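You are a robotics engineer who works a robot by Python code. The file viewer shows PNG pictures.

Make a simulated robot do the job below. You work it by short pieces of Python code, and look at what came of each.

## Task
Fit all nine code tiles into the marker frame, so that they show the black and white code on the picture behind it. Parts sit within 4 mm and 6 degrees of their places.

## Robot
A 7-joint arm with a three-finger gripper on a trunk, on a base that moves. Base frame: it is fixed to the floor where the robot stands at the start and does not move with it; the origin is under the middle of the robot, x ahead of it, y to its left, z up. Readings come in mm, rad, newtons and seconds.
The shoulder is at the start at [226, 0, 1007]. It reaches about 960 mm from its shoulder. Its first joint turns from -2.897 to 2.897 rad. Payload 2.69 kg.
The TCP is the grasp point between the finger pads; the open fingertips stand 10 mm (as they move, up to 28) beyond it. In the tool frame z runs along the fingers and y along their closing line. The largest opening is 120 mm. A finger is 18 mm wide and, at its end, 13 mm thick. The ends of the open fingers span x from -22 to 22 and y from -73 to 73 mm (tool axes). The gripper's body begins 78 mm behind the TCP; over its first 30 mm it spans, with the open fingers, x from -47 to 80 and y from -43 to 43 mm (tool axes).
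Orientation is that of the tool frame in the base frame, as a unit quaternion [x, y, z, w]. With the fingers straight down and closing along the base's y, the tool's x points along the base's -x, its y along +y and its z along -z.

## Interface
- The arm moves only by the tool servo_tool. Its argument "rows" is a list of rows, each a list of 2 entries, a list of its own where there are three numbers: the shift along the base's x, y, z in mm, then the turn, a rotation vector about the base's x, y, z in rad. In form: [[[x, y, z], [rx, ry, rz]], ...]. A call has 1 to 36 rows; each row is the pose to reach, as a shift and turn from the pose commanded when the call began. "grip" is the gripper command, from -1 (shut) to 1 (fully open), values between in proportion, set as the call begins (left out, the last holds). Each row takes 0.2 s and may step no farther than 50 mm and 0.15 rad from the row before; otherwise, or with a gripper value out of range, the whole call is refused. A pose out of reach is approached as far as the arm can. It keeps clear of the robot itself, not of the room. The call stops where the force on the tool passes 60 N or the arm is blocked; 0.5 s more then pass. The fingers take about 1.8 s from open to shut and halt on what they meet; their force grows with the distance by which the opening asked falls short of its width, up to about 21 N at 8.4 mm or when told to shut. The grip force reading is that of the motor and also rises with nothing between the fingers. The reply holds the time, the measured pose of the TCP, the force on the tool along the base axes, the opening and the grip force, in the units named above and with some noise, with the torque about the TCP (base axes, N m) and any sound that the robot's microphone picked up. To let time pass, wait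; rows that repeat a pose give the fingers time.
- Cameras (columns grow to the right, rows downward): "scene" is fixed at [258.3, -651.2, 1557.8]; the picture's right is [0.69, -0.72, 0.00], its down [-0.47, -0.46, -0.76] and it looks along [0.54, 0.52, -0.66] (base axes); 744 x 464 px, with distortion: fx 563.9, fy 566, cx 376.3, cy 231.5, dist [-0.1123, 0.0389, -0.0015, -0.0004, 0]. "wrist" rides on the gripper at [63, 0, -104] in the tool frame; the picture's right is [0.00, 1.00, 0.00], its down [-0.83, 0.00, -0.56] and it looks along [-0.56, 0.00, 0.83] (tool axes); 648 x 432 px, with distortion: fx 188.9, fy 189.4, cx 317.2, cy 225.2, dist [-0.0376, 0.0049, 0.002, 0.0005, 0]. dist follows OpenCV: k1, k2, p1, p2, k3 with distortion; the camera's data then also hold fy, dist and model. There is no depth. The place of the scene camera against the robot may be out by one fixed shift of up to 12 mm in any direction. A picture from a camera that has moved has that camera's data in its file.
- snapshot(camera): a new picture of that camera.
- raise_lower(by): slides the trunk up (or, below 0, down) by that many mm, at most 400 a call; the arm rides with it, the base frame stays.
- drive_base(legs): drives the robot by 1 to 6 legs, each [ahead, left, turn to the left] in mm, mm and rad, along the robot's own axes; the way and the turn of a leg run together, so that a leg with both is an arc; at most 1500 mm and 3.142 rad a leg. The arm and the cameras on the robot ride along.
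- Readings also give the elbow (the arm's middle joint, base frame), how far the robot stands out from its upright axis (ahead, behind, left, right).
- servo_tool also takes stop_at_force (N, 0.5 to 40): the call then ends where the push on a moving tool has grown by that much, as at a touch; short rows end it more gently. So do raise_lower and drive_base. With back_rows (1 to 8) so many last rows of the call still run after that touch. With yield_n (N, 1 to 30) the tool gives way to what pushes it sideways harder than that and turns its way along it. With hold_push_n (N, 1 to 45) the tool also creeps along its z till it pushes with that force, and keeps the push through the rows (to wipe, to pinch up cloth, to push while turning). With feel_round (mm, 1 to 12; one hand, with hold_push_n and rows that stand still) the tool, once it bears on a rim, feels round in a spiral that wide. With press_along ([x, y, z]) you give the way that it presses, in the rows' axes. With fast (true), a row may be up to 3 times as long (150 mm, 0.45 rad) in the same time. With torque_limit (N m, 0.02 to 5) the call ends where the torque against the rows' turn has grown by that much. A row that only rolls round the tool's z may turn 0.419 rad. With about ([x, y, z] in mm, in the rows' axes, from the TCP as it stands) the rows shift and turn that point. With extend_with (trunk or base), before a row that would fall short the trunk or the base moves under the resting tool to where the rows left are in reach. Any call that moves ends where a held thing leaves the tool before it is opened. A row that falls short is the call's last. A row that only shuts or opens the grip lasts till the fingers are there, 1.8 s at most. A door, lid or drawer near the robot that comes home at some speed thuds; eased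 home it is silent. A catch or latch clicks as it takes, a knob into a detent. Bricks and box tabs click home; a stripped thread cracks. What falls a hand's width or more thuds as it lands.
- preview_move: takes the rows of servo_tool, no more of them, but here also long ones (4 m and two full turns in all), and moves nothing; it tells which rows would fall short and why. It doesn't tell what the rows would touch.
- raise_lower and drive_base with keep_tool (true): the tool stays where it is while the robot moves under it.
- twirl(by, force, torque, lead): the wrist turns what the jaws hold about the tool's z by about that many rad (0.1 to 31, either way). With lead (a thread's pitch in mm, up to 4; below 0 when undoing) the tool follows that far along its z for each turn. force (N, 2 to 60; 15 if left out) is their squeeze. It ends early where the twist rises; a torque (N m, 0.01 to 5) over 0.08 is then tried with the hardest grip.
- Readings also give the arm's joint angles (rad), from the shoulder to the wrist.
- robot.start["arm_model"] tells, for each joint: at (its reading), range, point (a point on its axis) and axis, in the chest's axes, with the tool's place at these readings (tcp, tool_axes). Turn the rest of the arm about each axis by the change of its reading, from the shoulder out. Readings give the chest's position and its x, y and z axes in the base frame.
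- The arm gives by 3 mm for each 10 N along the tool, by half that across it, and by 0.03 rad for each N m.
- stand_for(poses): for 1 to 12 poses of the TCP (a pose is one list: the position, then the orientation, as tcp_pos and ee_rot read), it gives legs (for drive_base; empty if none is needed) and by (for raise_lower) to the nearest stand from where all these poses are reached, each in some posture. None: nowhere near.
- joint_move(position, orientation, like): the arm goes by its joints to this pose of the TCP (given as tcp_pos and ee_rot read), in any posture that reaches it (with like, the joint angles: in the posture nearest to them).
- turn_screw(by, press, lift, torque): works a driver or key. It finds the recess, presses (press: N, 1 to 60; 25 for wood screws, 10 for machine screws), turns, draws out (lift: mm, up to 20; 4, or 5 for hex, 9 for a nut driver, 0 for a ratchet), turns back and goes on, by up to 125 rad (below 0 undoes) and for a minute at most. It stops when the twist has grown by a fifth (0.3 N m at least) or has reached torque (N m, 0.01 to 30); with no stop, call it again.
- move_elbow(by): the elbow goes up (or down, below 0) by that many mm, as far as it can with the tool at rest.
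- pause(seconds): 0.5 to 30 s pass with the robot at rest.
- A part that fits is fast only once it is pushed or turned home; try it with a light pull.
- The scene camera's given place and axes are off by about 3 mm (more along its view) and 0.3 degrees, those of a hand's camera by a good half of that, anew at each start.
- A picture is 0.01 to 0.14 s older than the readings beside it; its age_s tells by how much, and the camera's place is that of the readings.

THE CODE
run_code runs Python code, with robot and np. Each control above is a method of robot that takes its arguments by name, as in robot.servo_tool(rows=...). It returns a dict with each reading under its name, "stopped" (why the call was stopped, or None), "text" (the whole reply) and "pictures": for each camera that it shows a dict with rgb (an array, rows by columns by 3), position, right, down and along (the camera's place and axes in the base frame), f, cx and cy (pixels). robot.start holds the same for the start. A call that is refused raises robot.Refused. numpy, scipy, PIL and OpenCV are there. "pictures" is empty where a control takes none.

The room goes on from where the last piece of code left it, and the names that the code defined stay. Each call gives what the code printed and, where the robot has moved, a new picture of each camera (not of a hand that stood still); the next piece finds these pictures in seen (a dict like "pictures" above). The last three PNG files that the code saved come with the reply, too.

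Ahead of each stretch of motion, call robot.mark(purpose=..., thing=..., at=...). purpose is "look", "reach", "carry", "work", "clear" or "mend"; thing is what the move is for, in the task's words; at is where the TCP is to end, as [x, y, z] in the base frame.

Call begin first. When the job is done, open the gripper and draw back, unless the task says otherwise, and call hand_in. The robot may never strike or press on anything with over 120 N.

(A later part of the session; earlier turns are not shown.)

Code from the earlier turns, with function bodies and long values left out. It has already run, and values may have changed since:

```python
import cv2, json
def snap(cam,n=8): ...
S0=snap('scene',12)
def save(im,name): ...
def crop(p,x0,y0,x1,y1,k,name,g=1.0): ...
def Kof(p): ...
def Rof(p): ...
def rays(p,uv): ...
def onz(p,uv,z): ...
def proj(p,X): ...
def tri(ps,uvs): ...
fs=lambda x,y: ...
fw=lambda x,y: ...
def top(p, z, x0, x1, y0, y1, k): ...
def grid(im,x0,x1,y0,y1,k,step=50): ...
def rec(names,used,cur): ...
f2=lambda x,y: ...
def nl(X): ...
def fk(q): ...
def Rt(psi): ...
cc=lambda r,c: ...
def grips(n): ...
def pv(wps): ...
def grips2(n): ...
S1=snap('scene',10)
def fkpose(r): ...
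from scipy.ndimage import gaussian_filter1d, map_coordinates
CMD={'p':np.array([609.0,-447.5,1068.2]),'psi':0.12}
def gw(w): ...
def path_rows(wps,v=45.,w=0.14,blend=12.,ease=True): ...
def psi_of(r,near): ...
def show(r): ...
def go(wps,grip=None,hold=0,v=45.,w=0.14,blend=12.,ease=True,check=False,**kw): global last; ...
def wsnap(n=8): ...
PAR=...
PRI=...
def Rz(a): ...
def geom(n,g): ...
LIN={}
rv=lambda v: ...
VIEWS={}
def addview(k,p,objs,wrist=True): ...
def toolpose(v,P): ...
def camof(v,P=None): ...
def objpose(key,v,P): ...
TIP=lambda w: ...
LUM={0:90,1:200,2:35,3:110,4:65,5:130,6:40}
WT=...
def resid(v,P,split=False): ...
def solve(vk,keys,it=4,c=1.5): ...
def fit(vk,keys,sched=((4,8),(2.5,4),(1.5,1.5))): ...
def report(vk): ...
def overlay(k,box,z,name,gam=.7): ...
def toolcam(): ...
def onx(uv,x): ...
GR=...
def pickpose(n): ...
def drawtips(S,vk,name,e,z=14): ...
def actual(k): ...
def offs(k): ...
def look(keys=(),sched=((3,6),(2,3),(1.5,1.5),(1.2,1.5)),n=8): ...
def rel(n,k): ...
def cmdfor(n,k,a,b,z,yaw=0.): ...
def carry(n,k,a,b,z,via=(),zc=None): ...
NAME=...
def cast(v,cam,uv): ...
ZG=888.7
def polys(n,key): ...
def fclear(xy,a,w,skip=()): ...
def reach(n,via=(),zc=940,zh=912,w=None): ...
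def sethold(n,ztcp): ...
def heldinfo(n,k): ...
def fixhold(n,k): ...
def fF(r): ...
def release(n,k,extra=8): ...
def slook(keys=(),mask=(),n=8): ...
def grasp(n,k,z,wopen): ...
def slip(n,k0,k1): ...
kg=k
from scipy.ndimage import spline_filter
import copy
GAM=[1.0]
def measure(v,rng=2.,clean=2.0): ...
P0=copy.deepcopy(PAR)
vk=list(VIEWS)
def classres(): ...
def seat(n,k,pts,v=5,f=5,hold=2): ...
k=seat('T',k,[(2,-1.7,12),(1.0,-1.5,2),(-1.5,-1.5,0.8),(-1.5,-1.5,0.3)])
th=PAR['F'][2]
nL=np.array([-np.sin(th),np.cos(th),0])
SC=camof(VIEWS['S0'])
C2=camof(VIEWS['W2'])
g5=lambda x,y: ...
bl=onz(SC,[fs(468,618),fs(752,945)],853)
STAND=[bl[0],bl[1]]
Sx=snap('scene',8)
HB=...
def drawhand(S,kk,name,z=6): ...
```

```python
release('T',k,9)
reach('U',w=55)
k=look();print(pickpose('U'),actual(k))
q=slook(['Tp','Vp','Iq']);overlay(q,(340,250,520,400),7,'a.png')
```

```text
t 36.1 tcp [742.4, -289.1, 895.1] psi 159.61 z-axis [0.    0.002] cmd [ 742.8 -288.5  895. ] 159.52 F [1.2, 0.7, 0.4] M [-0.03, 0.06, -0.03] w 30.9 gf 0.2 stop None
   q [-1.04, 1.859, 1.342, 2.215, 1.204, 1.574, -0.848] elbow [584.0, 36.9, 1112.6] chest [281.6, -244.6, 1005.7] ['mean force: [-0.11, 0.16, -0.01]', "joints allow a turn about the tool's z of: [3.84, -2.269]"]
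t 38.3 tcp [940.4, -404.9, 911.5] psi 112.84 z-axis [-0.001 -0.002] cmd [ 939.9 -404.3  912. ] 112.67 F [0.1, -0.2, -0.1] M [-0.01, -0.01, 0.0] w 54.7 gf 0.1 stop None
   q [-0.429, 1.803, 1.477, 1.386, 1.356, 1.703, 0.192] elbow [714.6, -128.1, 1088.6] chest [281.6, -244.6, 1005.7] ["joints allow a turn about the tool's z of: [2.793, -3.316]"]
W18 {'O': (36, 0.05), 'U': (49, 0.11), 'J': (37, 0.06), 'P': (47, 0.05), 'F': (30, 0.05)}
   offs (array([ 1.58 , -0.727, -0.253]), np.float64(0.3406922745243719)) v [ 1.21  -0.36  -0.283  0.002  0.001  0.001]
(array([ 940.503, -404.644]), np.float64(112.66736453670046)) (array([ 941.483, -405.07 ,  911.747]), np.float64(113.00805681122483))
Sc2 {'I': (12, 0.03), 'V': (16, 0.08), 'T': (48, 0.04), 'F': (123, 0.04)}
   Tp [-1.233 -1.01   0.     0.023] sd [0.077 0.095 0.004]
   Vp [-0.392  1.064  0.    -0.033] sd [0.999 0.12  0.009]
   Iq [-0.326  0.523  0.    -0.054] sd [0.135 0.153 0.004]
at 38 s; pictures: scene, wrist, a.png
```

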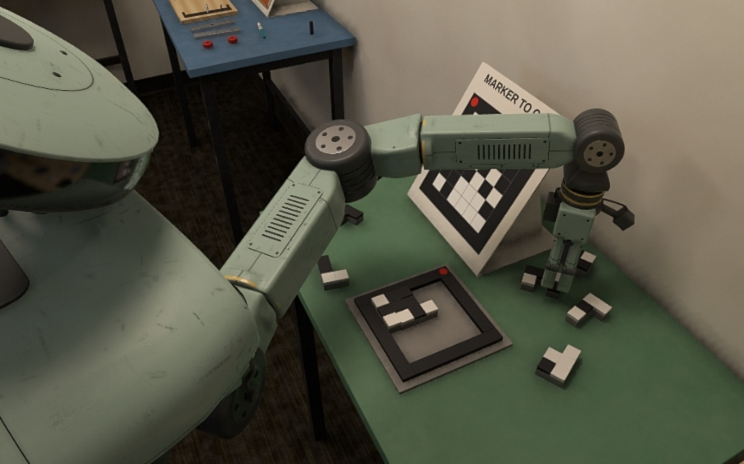

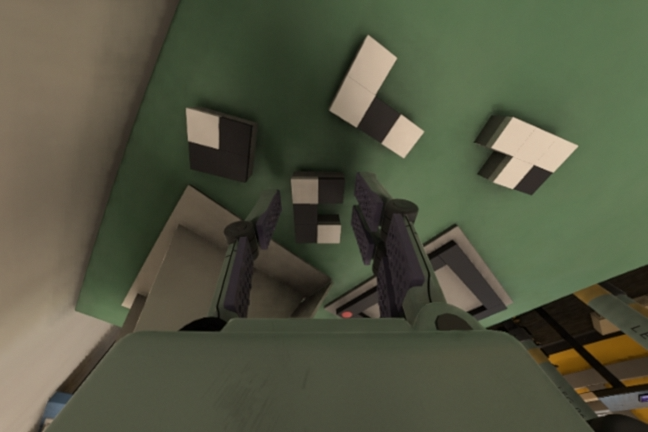

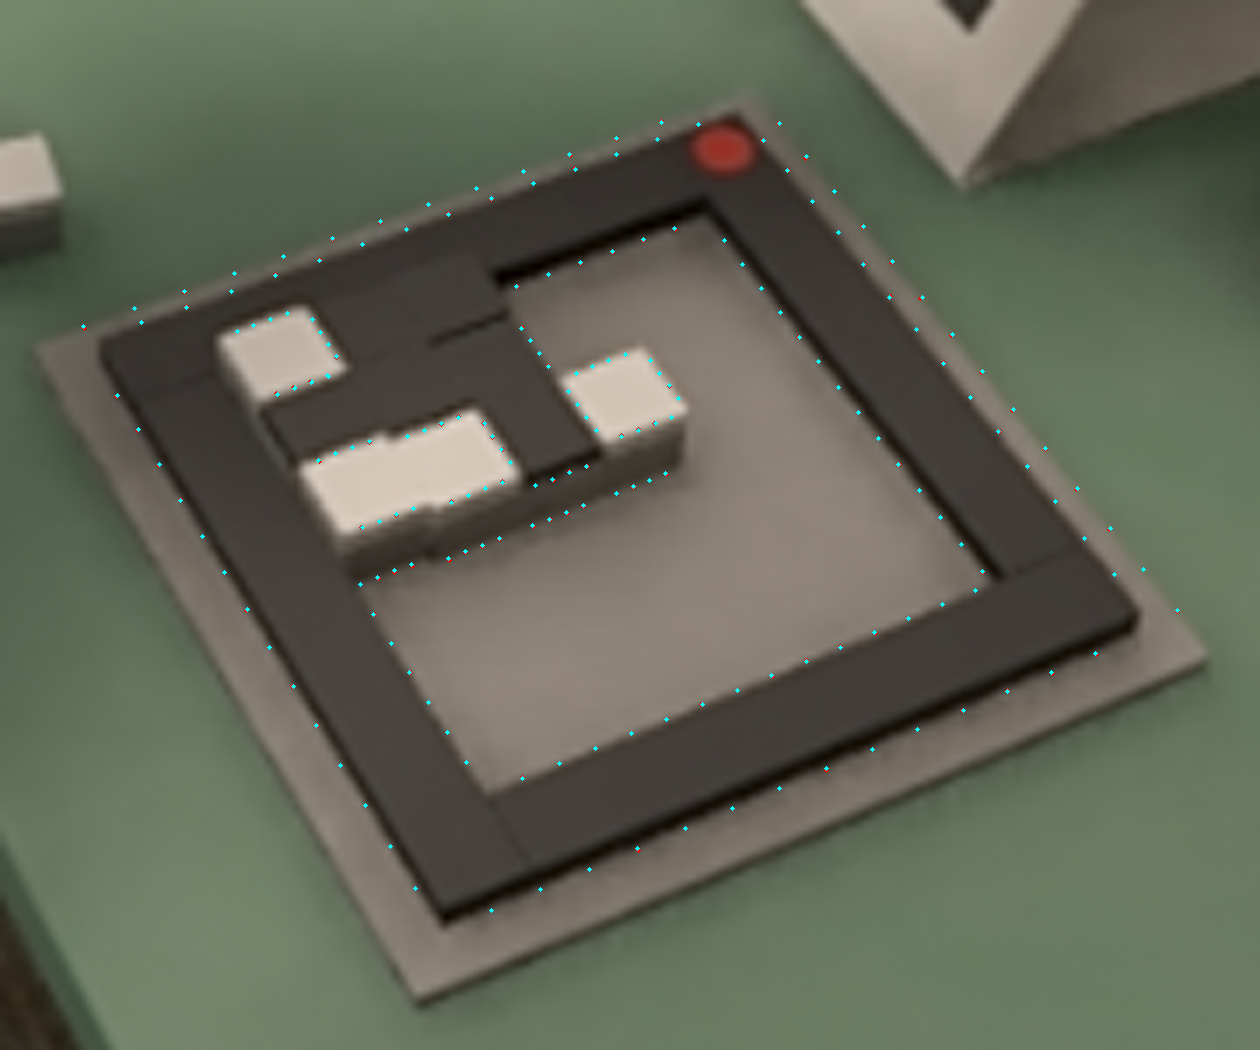

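```python
def gba():
    vk=list(VIEWS);sd=fit(vk,list(PAR),((1.2,1.5),));print('g',PAR['g'],'F',PAR['F'],'mount',PAR['mount'])
gba();GR['U']['ctr']=(54.7,44);print(pickpose('U'),actual(k))
k=kg=grasp('U',k,ZG-.3,55)
overlay(k,(230,120,410,290),6,'a.png',.6)
```

```text
g [849.956  22.001   0.342   0.269  19.586   5.65    6.125   8.003  66.249  88.021  99.687] F [ 730.188 -294.292   -0.355] mount [ 1.454  0.133  0.582 -0.002 -0.001  0.   ]
(array([ 940.463, -405.506]), np.float64(112.60223534318555)) (array([ 941.01 , -405.031,  911.776]), np.float64(112.99363661887958))
t 39.4 tcp [942.0, -404.2, 888.4] psi 112.43 z-axis [ 0.001 -0.003] cmd [ 939.4 -404.8  888.7] 112.28 F [0.2, 0.4, -0.5] M [0.01, 0.02, 0.01] w 54.7 gf 0.1 stop None
   q [-0.438, 1.773, 1.499, 1.415, 1.379, 1.67, 0.188] elbow [719.7, -125.7, 1079.1] chest [281.6, -244.6, 1005.7] ["joints allow a turn about the tool's z of: [2.793, -3.316]"]
t 40.5 tcp [942.0, -404.1, 888.4] psi 112.43 z-axis [ 0.002 -0.001] cmd [ 939.4 -404.8  888.7] 112.28 F [0.5, 0.2, -0.1] M [-0.01, -0.01, -0.02] w 43.1 gf 18.3 stop None
   q [-0.44, 1.773, 1.499, 1.417, 1.381, 1.669, 0.187] elbow [714.4, -124.7, 1079.7] chest [281.6, -244.6, 1005.7] ['mean force: [-0.14, 0.21, 0.11]', "joints allow a turn about the tool's z of: [2.793, -3.316]"]
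W19 {'O': (41, 0.06), 'U': (38, 0.05), 'J': (38, 0.07), 'P': (50, 0.07), 'F': (25, 0.03)}
   Uh [ 20.733  -2.146  -3.139 -38.356   0.007   0.002] sd [0.331 0.123 0.002 0.373 0.006 0.005]
   offs (array([ 1.072,  0.116, -0.004]), np.float64(0.3001047672664754)) v [-0.666 -0.041  0.337 -0.     0.001  0.   ]
[-0.686  0.087  0.002  0.053  0.    -0.   ] [0.11  0.048 0.001 0.128 0.002 0.002]
tile z over table 0.05 tilt [-0.012 -0.033] tcp (array([ 940.428, -404.703,  888.696]), np.float64(112.5760810068914))
[ 0.16  0.23  0.2   0.21 -0.17 -0.18 -0.21 -0.24  0.05  0.03  0.01 -0.01 -0.05 -0.05 -0.05 -0.06  0.18  0.22  0.09  0.02 -0.01  0.06  0.09  0.1   0.09  0.11
 -0.08  0.02  0.02  0.   -0.04 -0.06 -0.07  0.03 -0.07 -0.07 -0.1  -0.14]
at 41 s; pictures: scene, wrist, a.png
```

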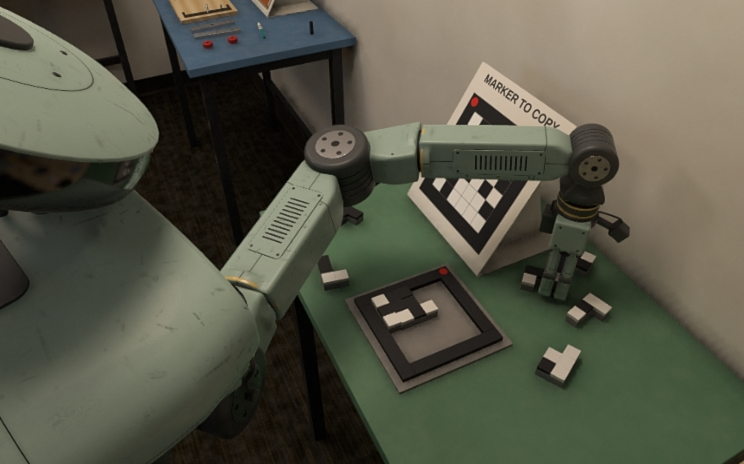

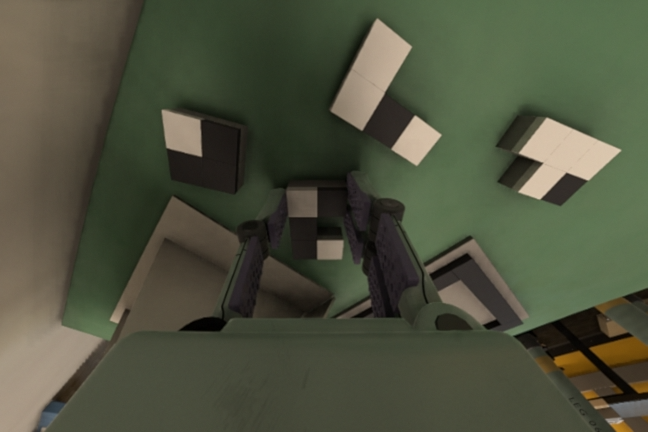

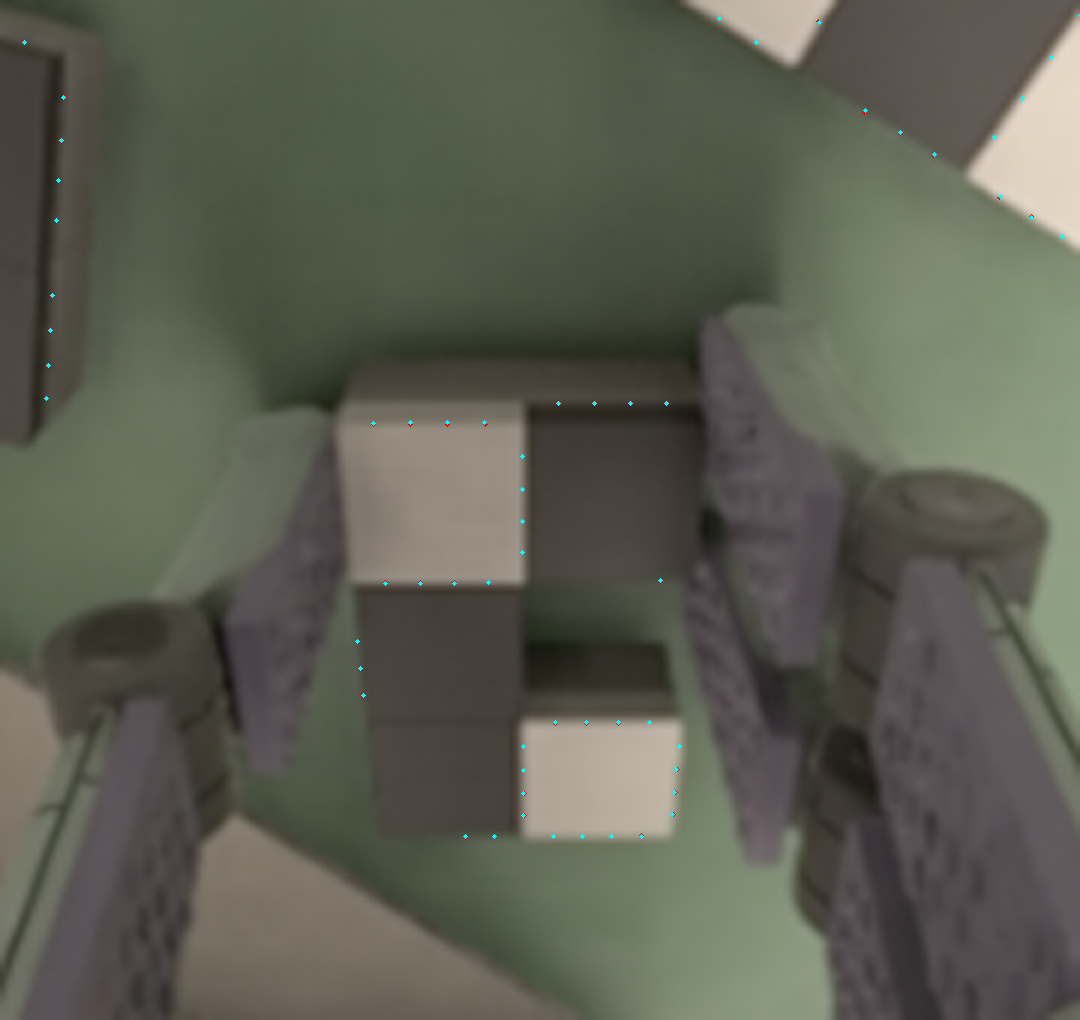

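```python
carry('U',k,0.6,0.4,23.5,zc=938)
k=look();print(rel('U',k));slip('U',kg,k)
```

```text
t 42.7 tcp [797.1, -272.7, 917.9] psi 159.02 z-axis [ 0.004 -0.003] cmd [ 795.7 -271.9  918.3] 159.25 F [0.4, -0.5, -0.7] M [0.0, 0.01, 0.0] w 43.1 gf 18.9 stop None
   q [-1.0, 1.866, 1.347, 2.028, 1.21, 1.628, -0.705] elbow [592.8, 30.2, 1118.4] chest [281.6, -244.7, 1006.1] ["joints allow a turn about the tool's z of: [3.665, -2.443]"]
W20 {'I': (12, 0.08), 'S': (42, 0.04), 'V': (7, 0.14), 'T': (4, 0.18), 'U': (28, 0.09), 'P': (47, 0.06), 'F': (47, 0.07)}
   offs (array([ 1.319, -0.826,  0.386]), np.float64(0.006762832683193665)) v [-0.329 -0.004  0.703  0.002  0.001  0.001]
[ 1.192 -0.288 23.859 -0.293  0.074 -0.026]
edge shifts px [-0.03 -0.04 -0.04 -0.04 -0.01 -0.01  0.    0.01  0.14  0.09  0.06  0.03 -0.03  0.   -0.02  0.01  0.05  0.03 -0.09 -0.1  -0.06 -0.06 -0.12 -0.08 -0.02 -0.04
 -0.07]
at 43 s; pictures: scene, wrist
```

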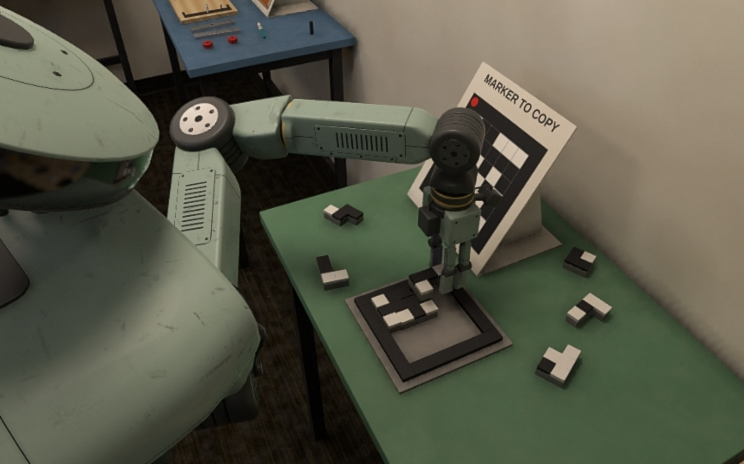

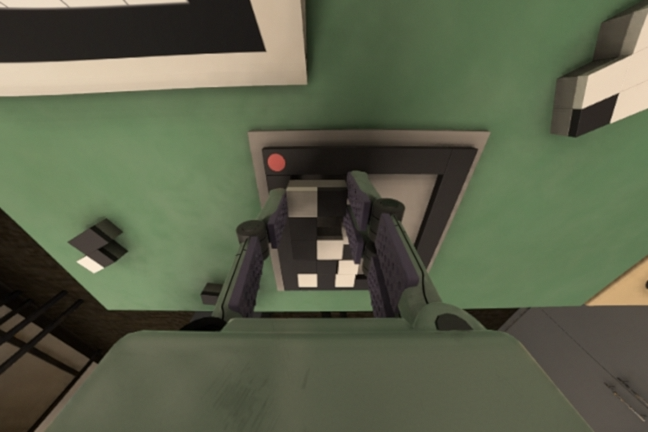

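```python
k=seat('U',k,[(0.8,-0.3,17),(-0.3,-0.7,10.5)],f=3,hold=1)
```

```text
t 44.1 tcp [795.8, -273.1, 903.8] psi 159.49 z-axis [ 0.006 -0.001] cmd [ 794.2 -271.6  904.9] 159.54 F [0.9, 0.0, -0.5] M [-0.01, 0.0, 0.04] w 43.1 gf 18.5 stop None
   q [-1.004, 1.854, 1.374, 2.049, 1.232, 1.607, -0.721] elbow [596.1, 27.8, 1114.7] chest [281.7, -244.6, 1006.1] ["joints allow a turn about the tool's z of: [3.665, -2.269]"]
W21 {'I': (12, 0.06), 'S': (41, 0.03), 'V': (7, 0.13), 'T': (3, 0.1), 'U': (25, 0.09), 'P': (32, 0.03), 'F': (44, 0.07)}
   offs (array([ 1.269, -0.676, -0.364]), np.float64(0.18000316161382557)) v [-0.21   0.27   0.019  0.001  0.002  0.001]
rel [-0.398 -0.632  9.739  0.173  0.105  0.012] force a,b,z [ 0.844  0.313 -0.5  ]
edge shifts px [-0.03 -0.03 -0.05 -0.03 -0.01 -0.01  0.01  0.02  0.1   0.07  0.04 -0.   -0.03  0.   -0.02 -0.    0.02  0.02 -0.09 -0.09 -0.05 -0.06 -0.12 -0.07 -0.01]
at 44 s; pictures: scene, wrist
```

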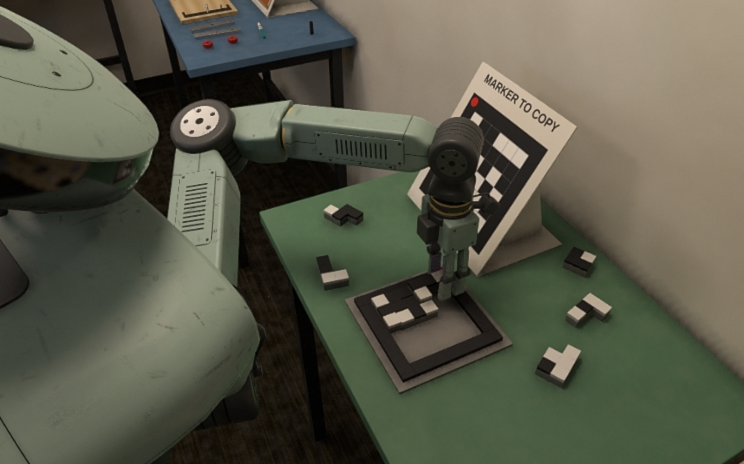

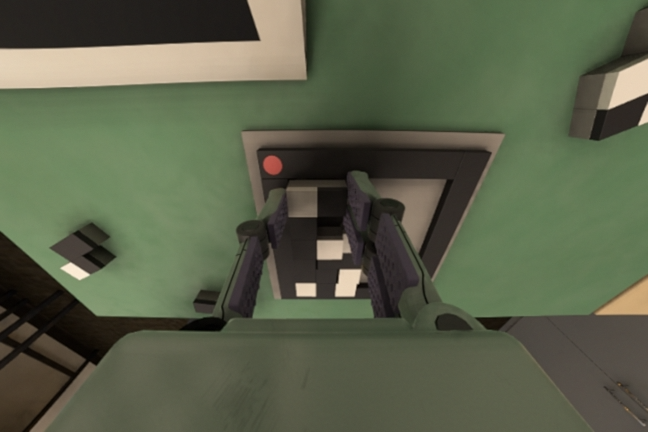

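```python
k=seat('U',k,[(-0.3,-0.5,5),(0.8,0.8,1.2),(0.8,0.8,0.3)],f=4)
```

```text
t 45.5 tcp [796.9, -271.1, 894.8] psi 159.38 z-axis [ 0.006 -0.001] cmd [ 795.8 -270.8  895.5] 159.37 F [0.3, 0.1, -0.2] M [0.0, 0.0, -0.03] w 43.1 gf 18.3 stop None
   q [-1.004, 1.843, 1.391, 2.054, 1.25, 1.595, -0.719] elbow [593.9, 28.3, 1109.1] chest [281.6, -244.6, 1006.1] ['mean force: [0.02, 0.02, -0.47]', "joints allow a turn about the tool's z of: [3.665, -2.269]"]
W22 {'I': (12, 0.05), 'S': (41, 0.05), 'V': (6, 0.13), 'T': (1, 0.04), 'U': (30, 0.09), 'P': (21, 0.03), 'F': (42, 0.05)}
   offs (array([ 0.842, -0.726,  0.301]), np.float64(0.32347449342216805)) v [-0.166  0.042  0.124  0.     0.     0.001]
rel [ 0.426  0.548  0.942  0.143  0.168 -0.01 ] force a,b,z [ 0.012  0.026 -0.47 ]
edge shifts px [ 1.15  1.3   1.3  -0.03 -0.03 -0.04 -0.04 -0.01 -0.02  0.    0.01  0.08  0.07  0.05  0.04  0.55 -0.04 -0.01 -0.04 -0.02  0.05  0.05 -0.03 -0.04 -0.06 -0.05
 -0.12 -0.07]
at 46 s; pictures: scene, wrist
```

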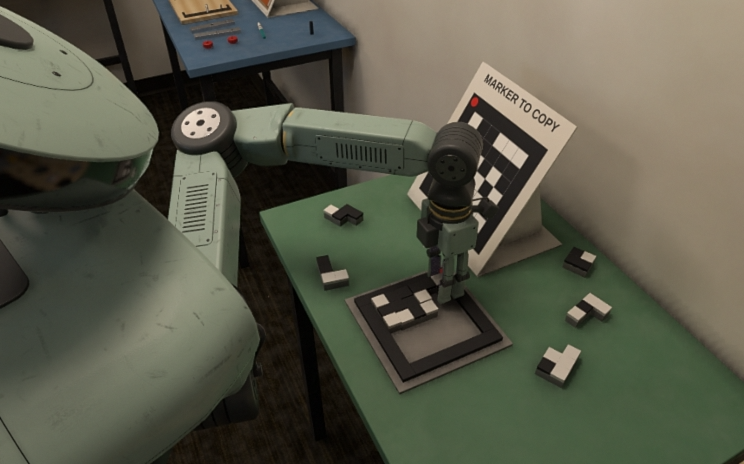

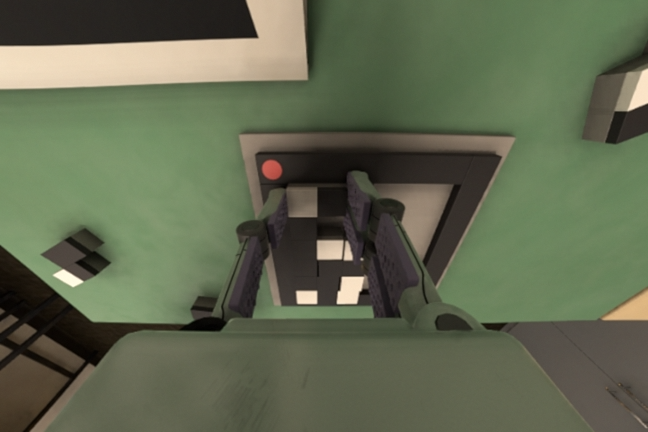

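```python
go([cmdfor('U',k,0.65,0.6,0.1,0.1)],ease=False)
release('U',k,8)
c=CMD['p'].copy()
def reach(n,via=(),zc=940,zh=912,w=None):
    xy,a=pickpose(n);c=CMD['p'].copy();p0=CMD['psi'];xy=xy-[.8,-.3]
    if w is not None and w<last['gripper_width']:   # fingers must be clear of the tile before they narrow
        go([(c+[0,0,22],p0)],ease=False)
    robot.mark(purpose="reach",thing=NAME[n],at=[*map(float,xy),ZG])
    go([(np.r_[c[:2],zc],p0),*via,(np.r_[xy,zc],a),(np.r_[xy,zh],a)],grip=None if w is None else gw(w),blend=11,check=True)
reach('S',w=33)
k=look();print(pickpose('S'),actual(k))
q=slook(['Up','Tp']);overlay(q,(340,250,520,400),7,'a.png')
```

```text
t 45.9 tcp [797.6, -271.3, 894.8] psi 159.49 z-axis [ 0.006 -0.001] cmd [ 796.  -270.8  894.6] 159.32 F [-0.6, -0.2, -0.1] M [-0.05, -0.01, -0.04] w 43.1 gf 18.6 stop None
   q [-1.004, 1.841, 1.393, 2.054, 1.251, 1.595, -0.721] elbow [593.9, 28.3, 1109.1] chest [281.7, -244.2, 1006.2] ["joints allow a turn about the tool's z of: [3.665, -2.269]"]
t 46.7 tcp [797.5, -271.1, 894.6] psi 159.49 z-axis [ 0.006 -0.001] cmd [ 796.  -270.8  894.6] 159.32 F [0.4, -0.1, -0.8] M [-0.03, 0.01, 0.02] w 51.8 gf 0.1 stop None
   q [-1.004, 1.841, 1.393, 2.053, 1.251, 1.595, -0.717] elbow [593.9, 28.3, 1109.1] chest [281.7, -244.2, 1006.1] ['mean force: [-0.34, -0.01, 0.19]', "joints allow a turn about the tool's z of: [3.665, -2.269]"]
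t 47.4 tcp [796.3, -272.0, 916.1] psi 159.38 z-axis [ 0.006 -0.001] cmd [ 796.  -270.8  916.6] 159.32 F [-0.2, 0.5, 0.1] M [0.0, -0.01, 0.02] w 51.6 gf 0.1 stop None
   q [-1.004, 1.868, 1.353, 2.032, 1.211, 1.623, -0.71] elbow [596.0, 25.9, 1119.9] chest [281.8, -244.2, 1006.1] ["joints allow a turn about the tool's z of: [3.665, -2.443]"]
t 50.1 tcp [807.3, 12.9, 911.4] psi 94.54 z-axis [-0.003 -0.   ] cmd [805.4  13.9 912. ] 94.31 F [0.2, 0.0, 0.3] M [0.03, 0.0, 0.0] w 32.9 gf 0.1 stop None
   q [-1.436, 1.765, 1.375, 1.747, 1.34, 1.728, 1.147] elbow [463.4, 102.0, 1084.0] chest [282.4, -243.9, 1008.1] ["joints allow a turn about the tool's z of: [1.745, -2.443]"]
W23 {'S': (36, 0.07), 'L': (25, 0.03)}
   offs (array([ 0.629, -0.717, -0.219]), np.float64(0.36662635572878344)) v [-1.326  0.505 -0.135 -0.     0.002  0.001]
(array([806.237,  13.563]), np.float64(94.31412293814617)) (array([806.066,  13.146, 911.781]), np.float64(94.68074929387495))
Sc3 {'I': (12, 0.03), 'V': (16, 0.05), 'T': (40, 0.05), 'U': (45, 0.04), 'F': (113, 0.04)}
   Up [0.412 0.455 0.    0.114] sd [0.102 0.097 0.004]
   Tp [-1.265 -1.033  0.     0.019] sd [0.089 0.116 0.005]
at 50 s; pictures: scene, wrist, a.png
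```

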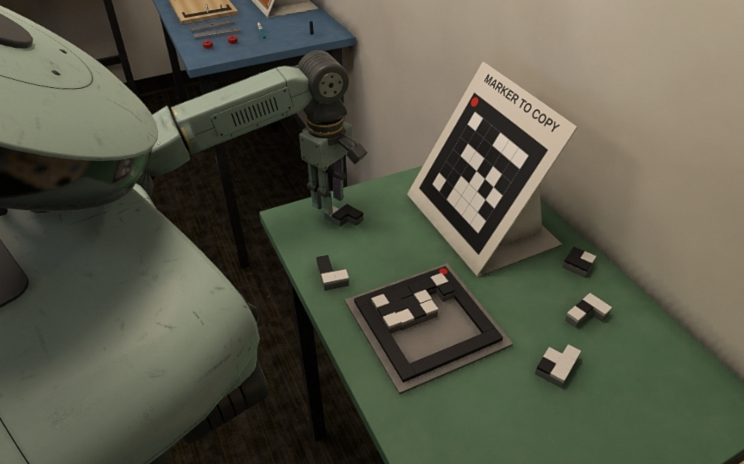

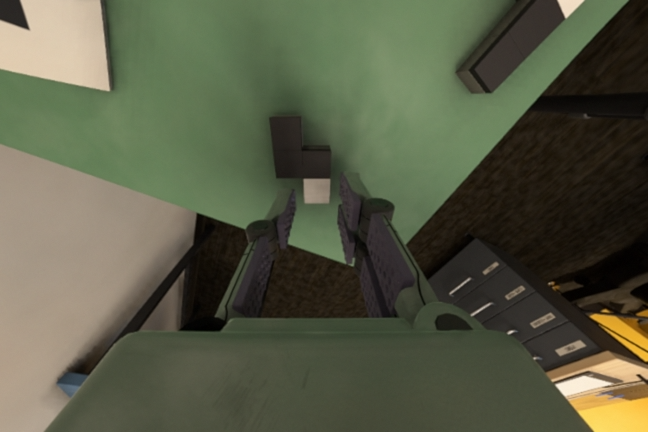

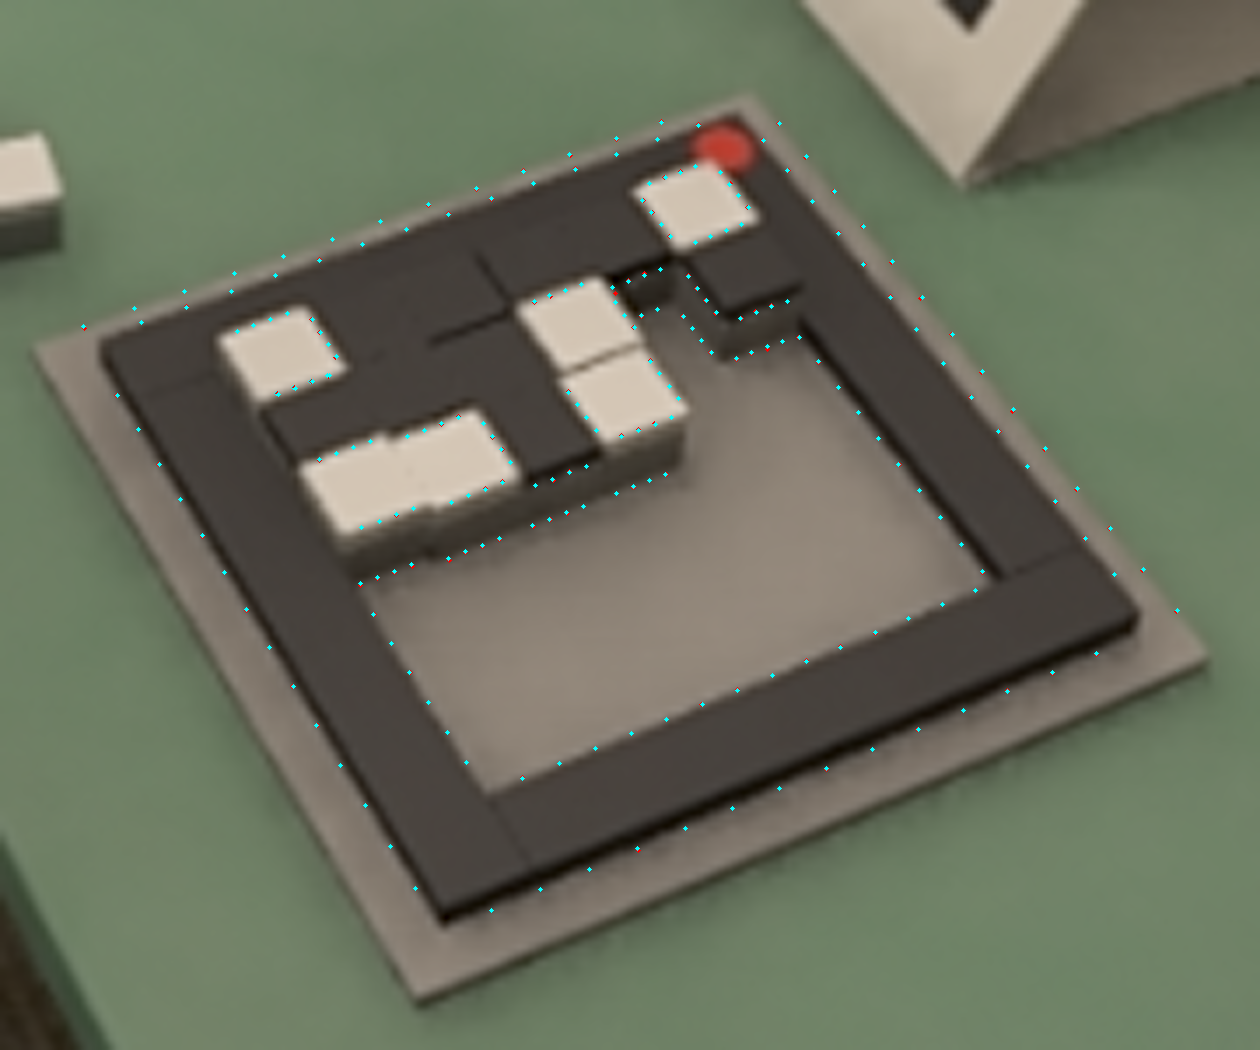

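```python
k=kg=grasp('S',k,ZG,33)
assert 20.5<last['gripper_width']<22.5 and last['grasp_force']>10
carry('S',k,-0.7,-25,23.5,zc=938)
k=look();print(rel('S',k));slip('S',kg,k)
gba();print(rel('S',k),PAR['Sh'],PRI['Sh'][0])
```

```text
t 51.3 tcp [806.1, 14.6, 888.0] psi 93.97 z-axis [-0.004  0.001] cmd [805.6  14.3 889. ] 93.95 F [-0.6, -0.1, 0.6] M [0.0, 0.02, 0.03] w 32.9 gf 0.1 stop None
   q [-1.443, 1.737, 1.407, 1.77, 1.374, 1.7, 1.15] elbow [461.2, 102.0, 1071.4] chest [282.4, -243.9, 1008.1] ["joints allow a turn about the tool's z of: [1.745, -2.967]"]
t 52.5 tcp [806.1, 14.6, 887.7] psi 93.97 z-axis [-0.004  0.001] cmd [805.6  14.3 889. ] 93.95 F [0.3, 0.5, -0.1] M [-0.02, 0.0, -0.03] w 21.8 gf 20.2 stop None
   q [-1.443, 1.735, 1.407, 1.772, 1.374, 1.7, 1.15] elbow [461.2, 102.0, 1071.4] chest [282.4, -243.9, 1008.1] ['mean force: [0.01, -0.04, -0.38]', "joints allow a turn about the tool's z of: [1.745, -2.967]"]
W24 {'S': (23, 0.04), 'L': (19, 0.04)}
   Sh [-23.681 -11.321  -4.704 -38.716  -0.005   0.002] sd [0.209 0.194 0.004 0.321 0.01  0.007]
   offs (array([-0.371, -0.324, -0.35 ]), np.float64(0.19347237759467362)) v [-0.527 -0.152  0.295 -0.     0.001 -0.   ]
[-0.728 -0.115  0.005  0.023 -0.     0.001] [0.08  0.061 0.002 0.132 0.002 0.002]
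tile z over table -0.02 tilt [0.229 0.031] tcp (array([805.238,  13.956, 888.65 ]), np.float64(94.14096540137461))
[-0.04 -0.01 -0.05 -0.08 -0.05  0.05  0.03  0.08  0.05 -0.01  0.03 -0.04  0.24 -0.17  0.13  0.01  0.02  0.3  -0.08 -0.09 -0.02  0.1  -0.22 -0.18]
t 57.6 tcp [769.0, -349.2, 918.4] psi 248.97 z-axis [ 0.002 -0.003] cmd [ 768.4 -348.3  918.6] 249.18 F [1.0, -1.0, -0.3] M [-0.03, -0.02, 0.0] w 21.8 gf 21.0 stop None
   q [-0.845, 1.913, 1.356, 2.077, 1.171, 1.581, -2.475] elbow [630.7, -14.8, 1136.2] chest [282.3, -243.9, 1008.4] ["joints allow a turn about the tool's z of: [5.585, -0.524]"]
W25 {'I': (12, 0.06), 'S': (24, 0.11), 'V': (12, 0.14), 'T': (19, 0.18), 'O': (41, 0.03), 'U': (28, 0.18), 'J': (64, 0.04), 'F': (74, 0.08)}
   offs (array([0.485, 0.069, 0.167]), np.float64(0.004009899300967845)) v [0.021 0.483 0.104 0.001 0.001 0.001]
[  0.014 -24.314  24.011  -0.189   0.104  -0.042]
edge shifts px [ 0.08  0.15  0.04  0.16 -0.06 -0.13 -0.07 -0.08 -0.07 -0.02 -0.17 -0.07 -0.57  0.01  0.12  0.07  0.23  0.04  0.07  0.04  0.13 -0.13 -0.04]
g [849.845  22.001   0.337   0.22   19.541   5.651   6.056   8.024  66.272  88.033  99.676] F [ 730.262 -294.298   -0.356] mount [ 1.433  0.174  0.665 -0.002 -0.001  0.001]
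[  0.134 -24.272  24.066  -0.036   0.046   0.039] [-23.676 -11.232  -4.705 -38.791  -0.001   0.002] [-23.728 -11.277  -4.708 -38.677  -0.      0.   ]
at 58 s; pictures: scene, wrist
```

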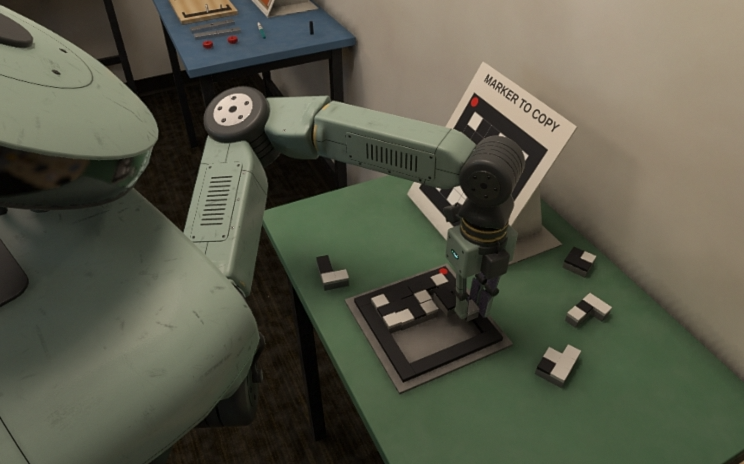

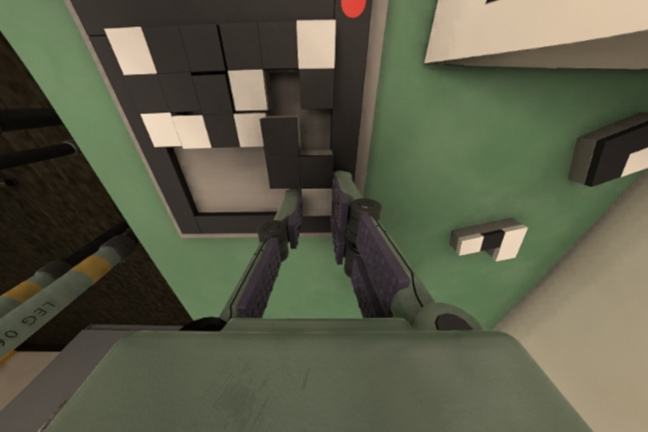

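```python
k=seat('S',k,[(-0.3,-24.3,21),(-0.6,-24.3,9),(-0.6,-24.2,5),(0.4,-24,1.2)],f=3,hold=1)
overlay(k,(200,0,420,250),5,'a.png',.6)
```

```text
t 59.4 tcp [770.0, -348.2, 895.5] psi 248.90 z-axis [ 0.002 -0.003] cmd [ 768.8 -348.2  895.8] 249.22 F [0.5, 0.0, -0.4] M [-0.04, 0.01, 0.0] w 21.8 gf 20.5 stop None
   q [-0.841, 1.89, 1.405, 2.101, 1.213, 1.545, -2.484] elbow [637.1, -13.2, 1127.4] chest [282.4, -243.9, 1008.4] ["joints allow a turn about the tool's z of: [5.585, -0.524]"]
W26 {'I': (12, 0.08), 'S': (22, 0.09), 'V': (11, 0.12), 'T': (28, 0.09), 'O': (21, 0.03), 'U': (32, 0.1), 'J': (64, 0.04), 'F': (72, 0.1)}
   offs (array([ 0.678,  0.016, -0.65 ]), np.float64(-0.11317214760538263)) v [-0.221  0.383 -0.298  0.001  0.001  0.001]
rel [  0.501 -24.045   0.405  -0.097   0.033   0.043] force a,b,z [ 0.469  0.174 -0.4  ]
edge shifts px [ 0.06  0.19  0.18  0.33 -0.06 -0.12 -0.08 -0.07 -0.13 -0.05 -0.25 -0.06  0.55  0.03  0.05  0.01  0.1  -0.13  0.01]
at 59 s; pictures: scene, wrist, a.png
```

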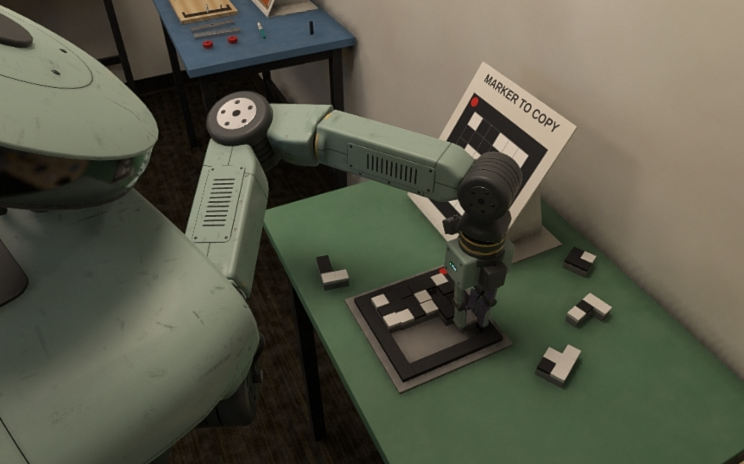

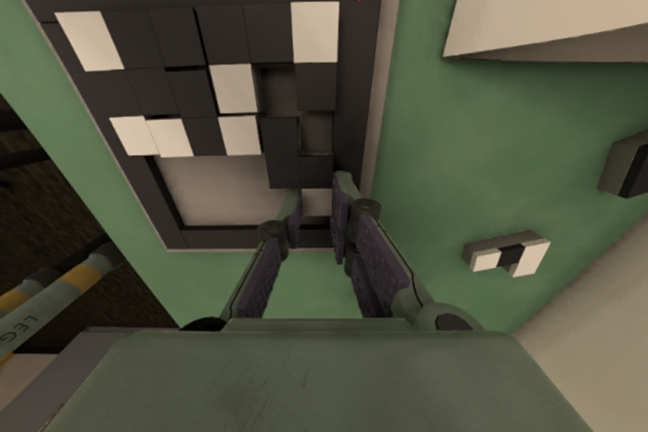

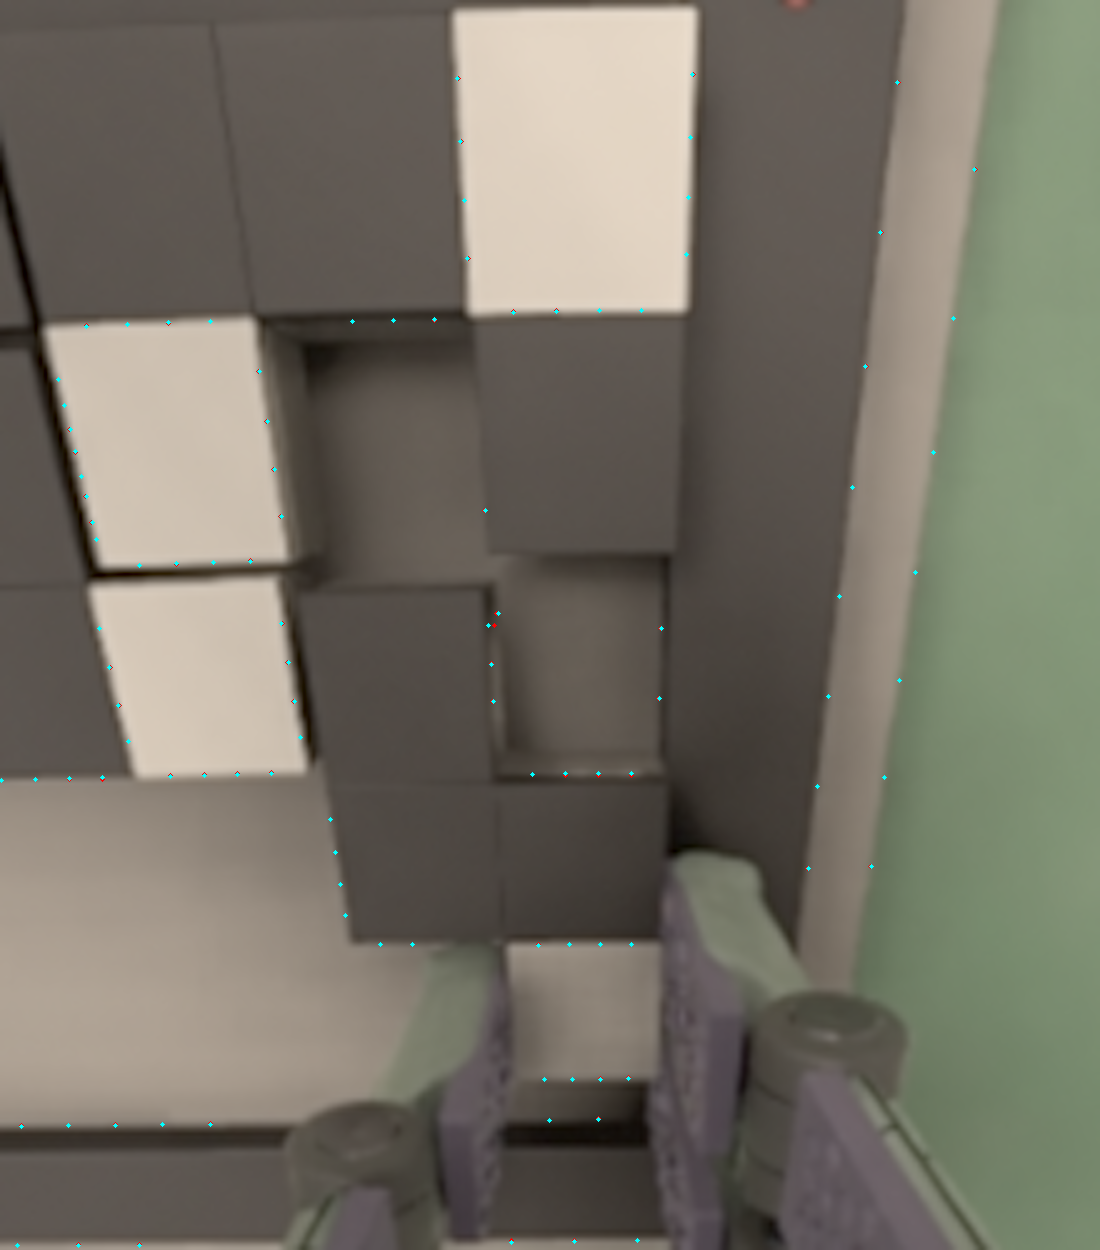

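```python
k=seat('S',k,[(0.45,-20,0.8),(0.5,-2,0.8),(0.65,1.5,0.5)],f=4)
```

```text
t 61.4 tcp [778.1, -323.8, 896.0] psi 249.32 z-axis [-0.001 -0.006] cmd [ 777.9 -324.3  895.9] 249.32 F [0.0, -2.0, 0.7] M [-0.06, 0.01, -0.03] w 21.8 gf 20.7 stop None
   q [-0.899, 1.881, 1.403, 2.091, 1.218, 1.553, -2.424] elbow [624.5, 0.9, 1121.8] chest [282.3, -244.1, 1008.4] ['mean force: [-0.98, -1.93, 0.01]', "joints allow a turn about the tool's z of: [5.411, -0.698]"]
W27 {'I': (16, 0.07), 'S': (10, 0.1), 'V': (11, 0.03), 'T': (36, 0.13), 'O': (36, 0.03), 'U': (24, 0.17), 'J': (57, 0.05), 'F': (82, 0.09)}
   offs (array([ 0.72 , -0.186, -0.12 ]), np.float64(0.17994477311222568)) v [ 0.056 -0.233 -0.585  0.003 -0.001 -0.   ]
rel [ 0.634  1.248  0.999  0.293  0.014 -0.042] force a,b,z [-0.246 -2.151  0.01 ]
edge shifts px [-0.05 -0.12 -0.07 -0.08 -0.03 -0.05 -0.24 -0.07 -0.1  -0.  ]
at 61 s; pictures: scene, wrist
```

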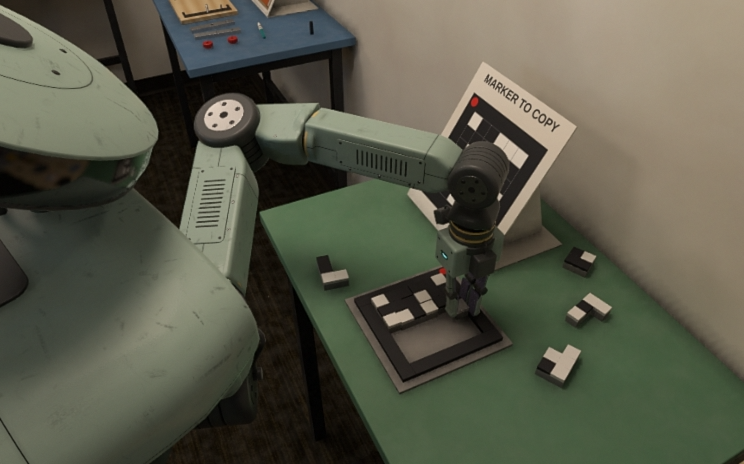

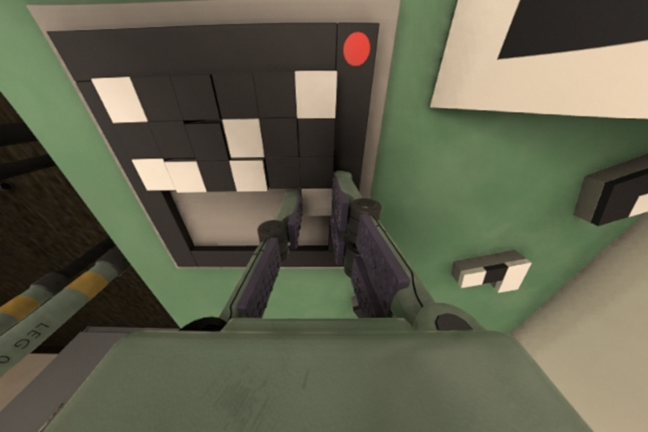

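```python
go([cmdfor('S',k,0.63,1.05,0.2,0.2)],ease=False)
release('S',k,8)
reach('P',w=55)
k=look();print(pickpose('P'),actual(k))
q=slook(['Sp','Up','Tp'],mask=[(470,0,744,464),(0,0,744,262)]);overlay(q,(340,250,520,400),7,'a.png')
```

```text
t 61.9 tcp [779.1, -323.5, 894.7] psi 249.38 z-axis [-0.001 -0.006] cmd [ 777.8 -324.4  895.1] 249.22 F [-0.6, -1.8, 1.1] M [0.02, -0.05, -0.01] w 21.8 gf 20.5 stop None
   q [-0.897, 1.881, 1.405, 2.091, 1.22, 1.553, -2.428] elbow [624.5, 0.9, 1121.8] chest [282.3, -244.0, 1008.4] ["joints allow a turn about the tool's z of: [5.411, -0.698]"]
t 62.5 tcp [779.1, -323.4, 894.6] psi 249.48 z-axis [ 0.003 -0.001] cmd [ 777.8 -324.4  895.1] 249.22 F [0.0, -0.4, -0.1] M [0.04, -0.02, -0.03] w 29.7 gf 0.1 stop None
   q [-0.897, 1.881, 1.405, 2.091, 1.222, 1.553, -2.428] elbow [620.5, 0.3, 1126.0] chest [282.4, -243.9, 1008.4] ['mean force: [-0.14, -0.23, 0.34]', "joints allow a turn about the tool's z of: [5.411, -0.698]"]
t 67.5 tcp [790.9, -485.2, 912.4] psi 97.46 z-axis [ 0.002 -0.001] cmd [ 789.6 -483.3  912. ] 97.46 F [0.5, 0.0, -0.1] M [-0.01, -0.01, 0.03] w 54.7 gf 0.0 stop None
   q [-0.405, 1.766, 1.356, 1.831, 1.323, 1.724, -0.021] elbow [720.8, -135.2, 1084.5] chest [283.2, -244.8, 1006.9] ["joints allow a turn about the tool's z of: [2.967, -3.142]"]
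W28 {'S': (15, 0.06), 'T': (4, 0.06), 'O': (51, 0.05), 'J': (55, 0.05), 'P': (45, 0.09), 'F': (19, 0.08)}
   offs (array([ 1.418, -0.614,  0.137]), np.float64(-0.026764070126034767)) v [ 0.293  0.384 -0.706  0.001  0.001 -0.002]
(array([ 790.354, -483.626]), np.float64(97.4578497425914)) (array([ 790.972, -483.94 ,  912.137]), np.float64(97.43108567246537))
Sc4 {'I': (12, 0.02), 'S': (28, 0.05), 'V': (16, 0.07), 'T': (40, 0.04), 'U': (24, 0.05), 'F': (78, 0.04)}
   Sp [ 0.24   1.032 -0.     0.398] sd [0.234 0.135 0.008]
   Up [ 0.187  0.517 -0.     0.15 ] sd [0.093 0.103 0.004]
   Tp [-1.204 -1.013 -0.    -0.005] sd [0.084 0.116 0.005]
at 68 s; pictures: scene, wrist, a.png
```

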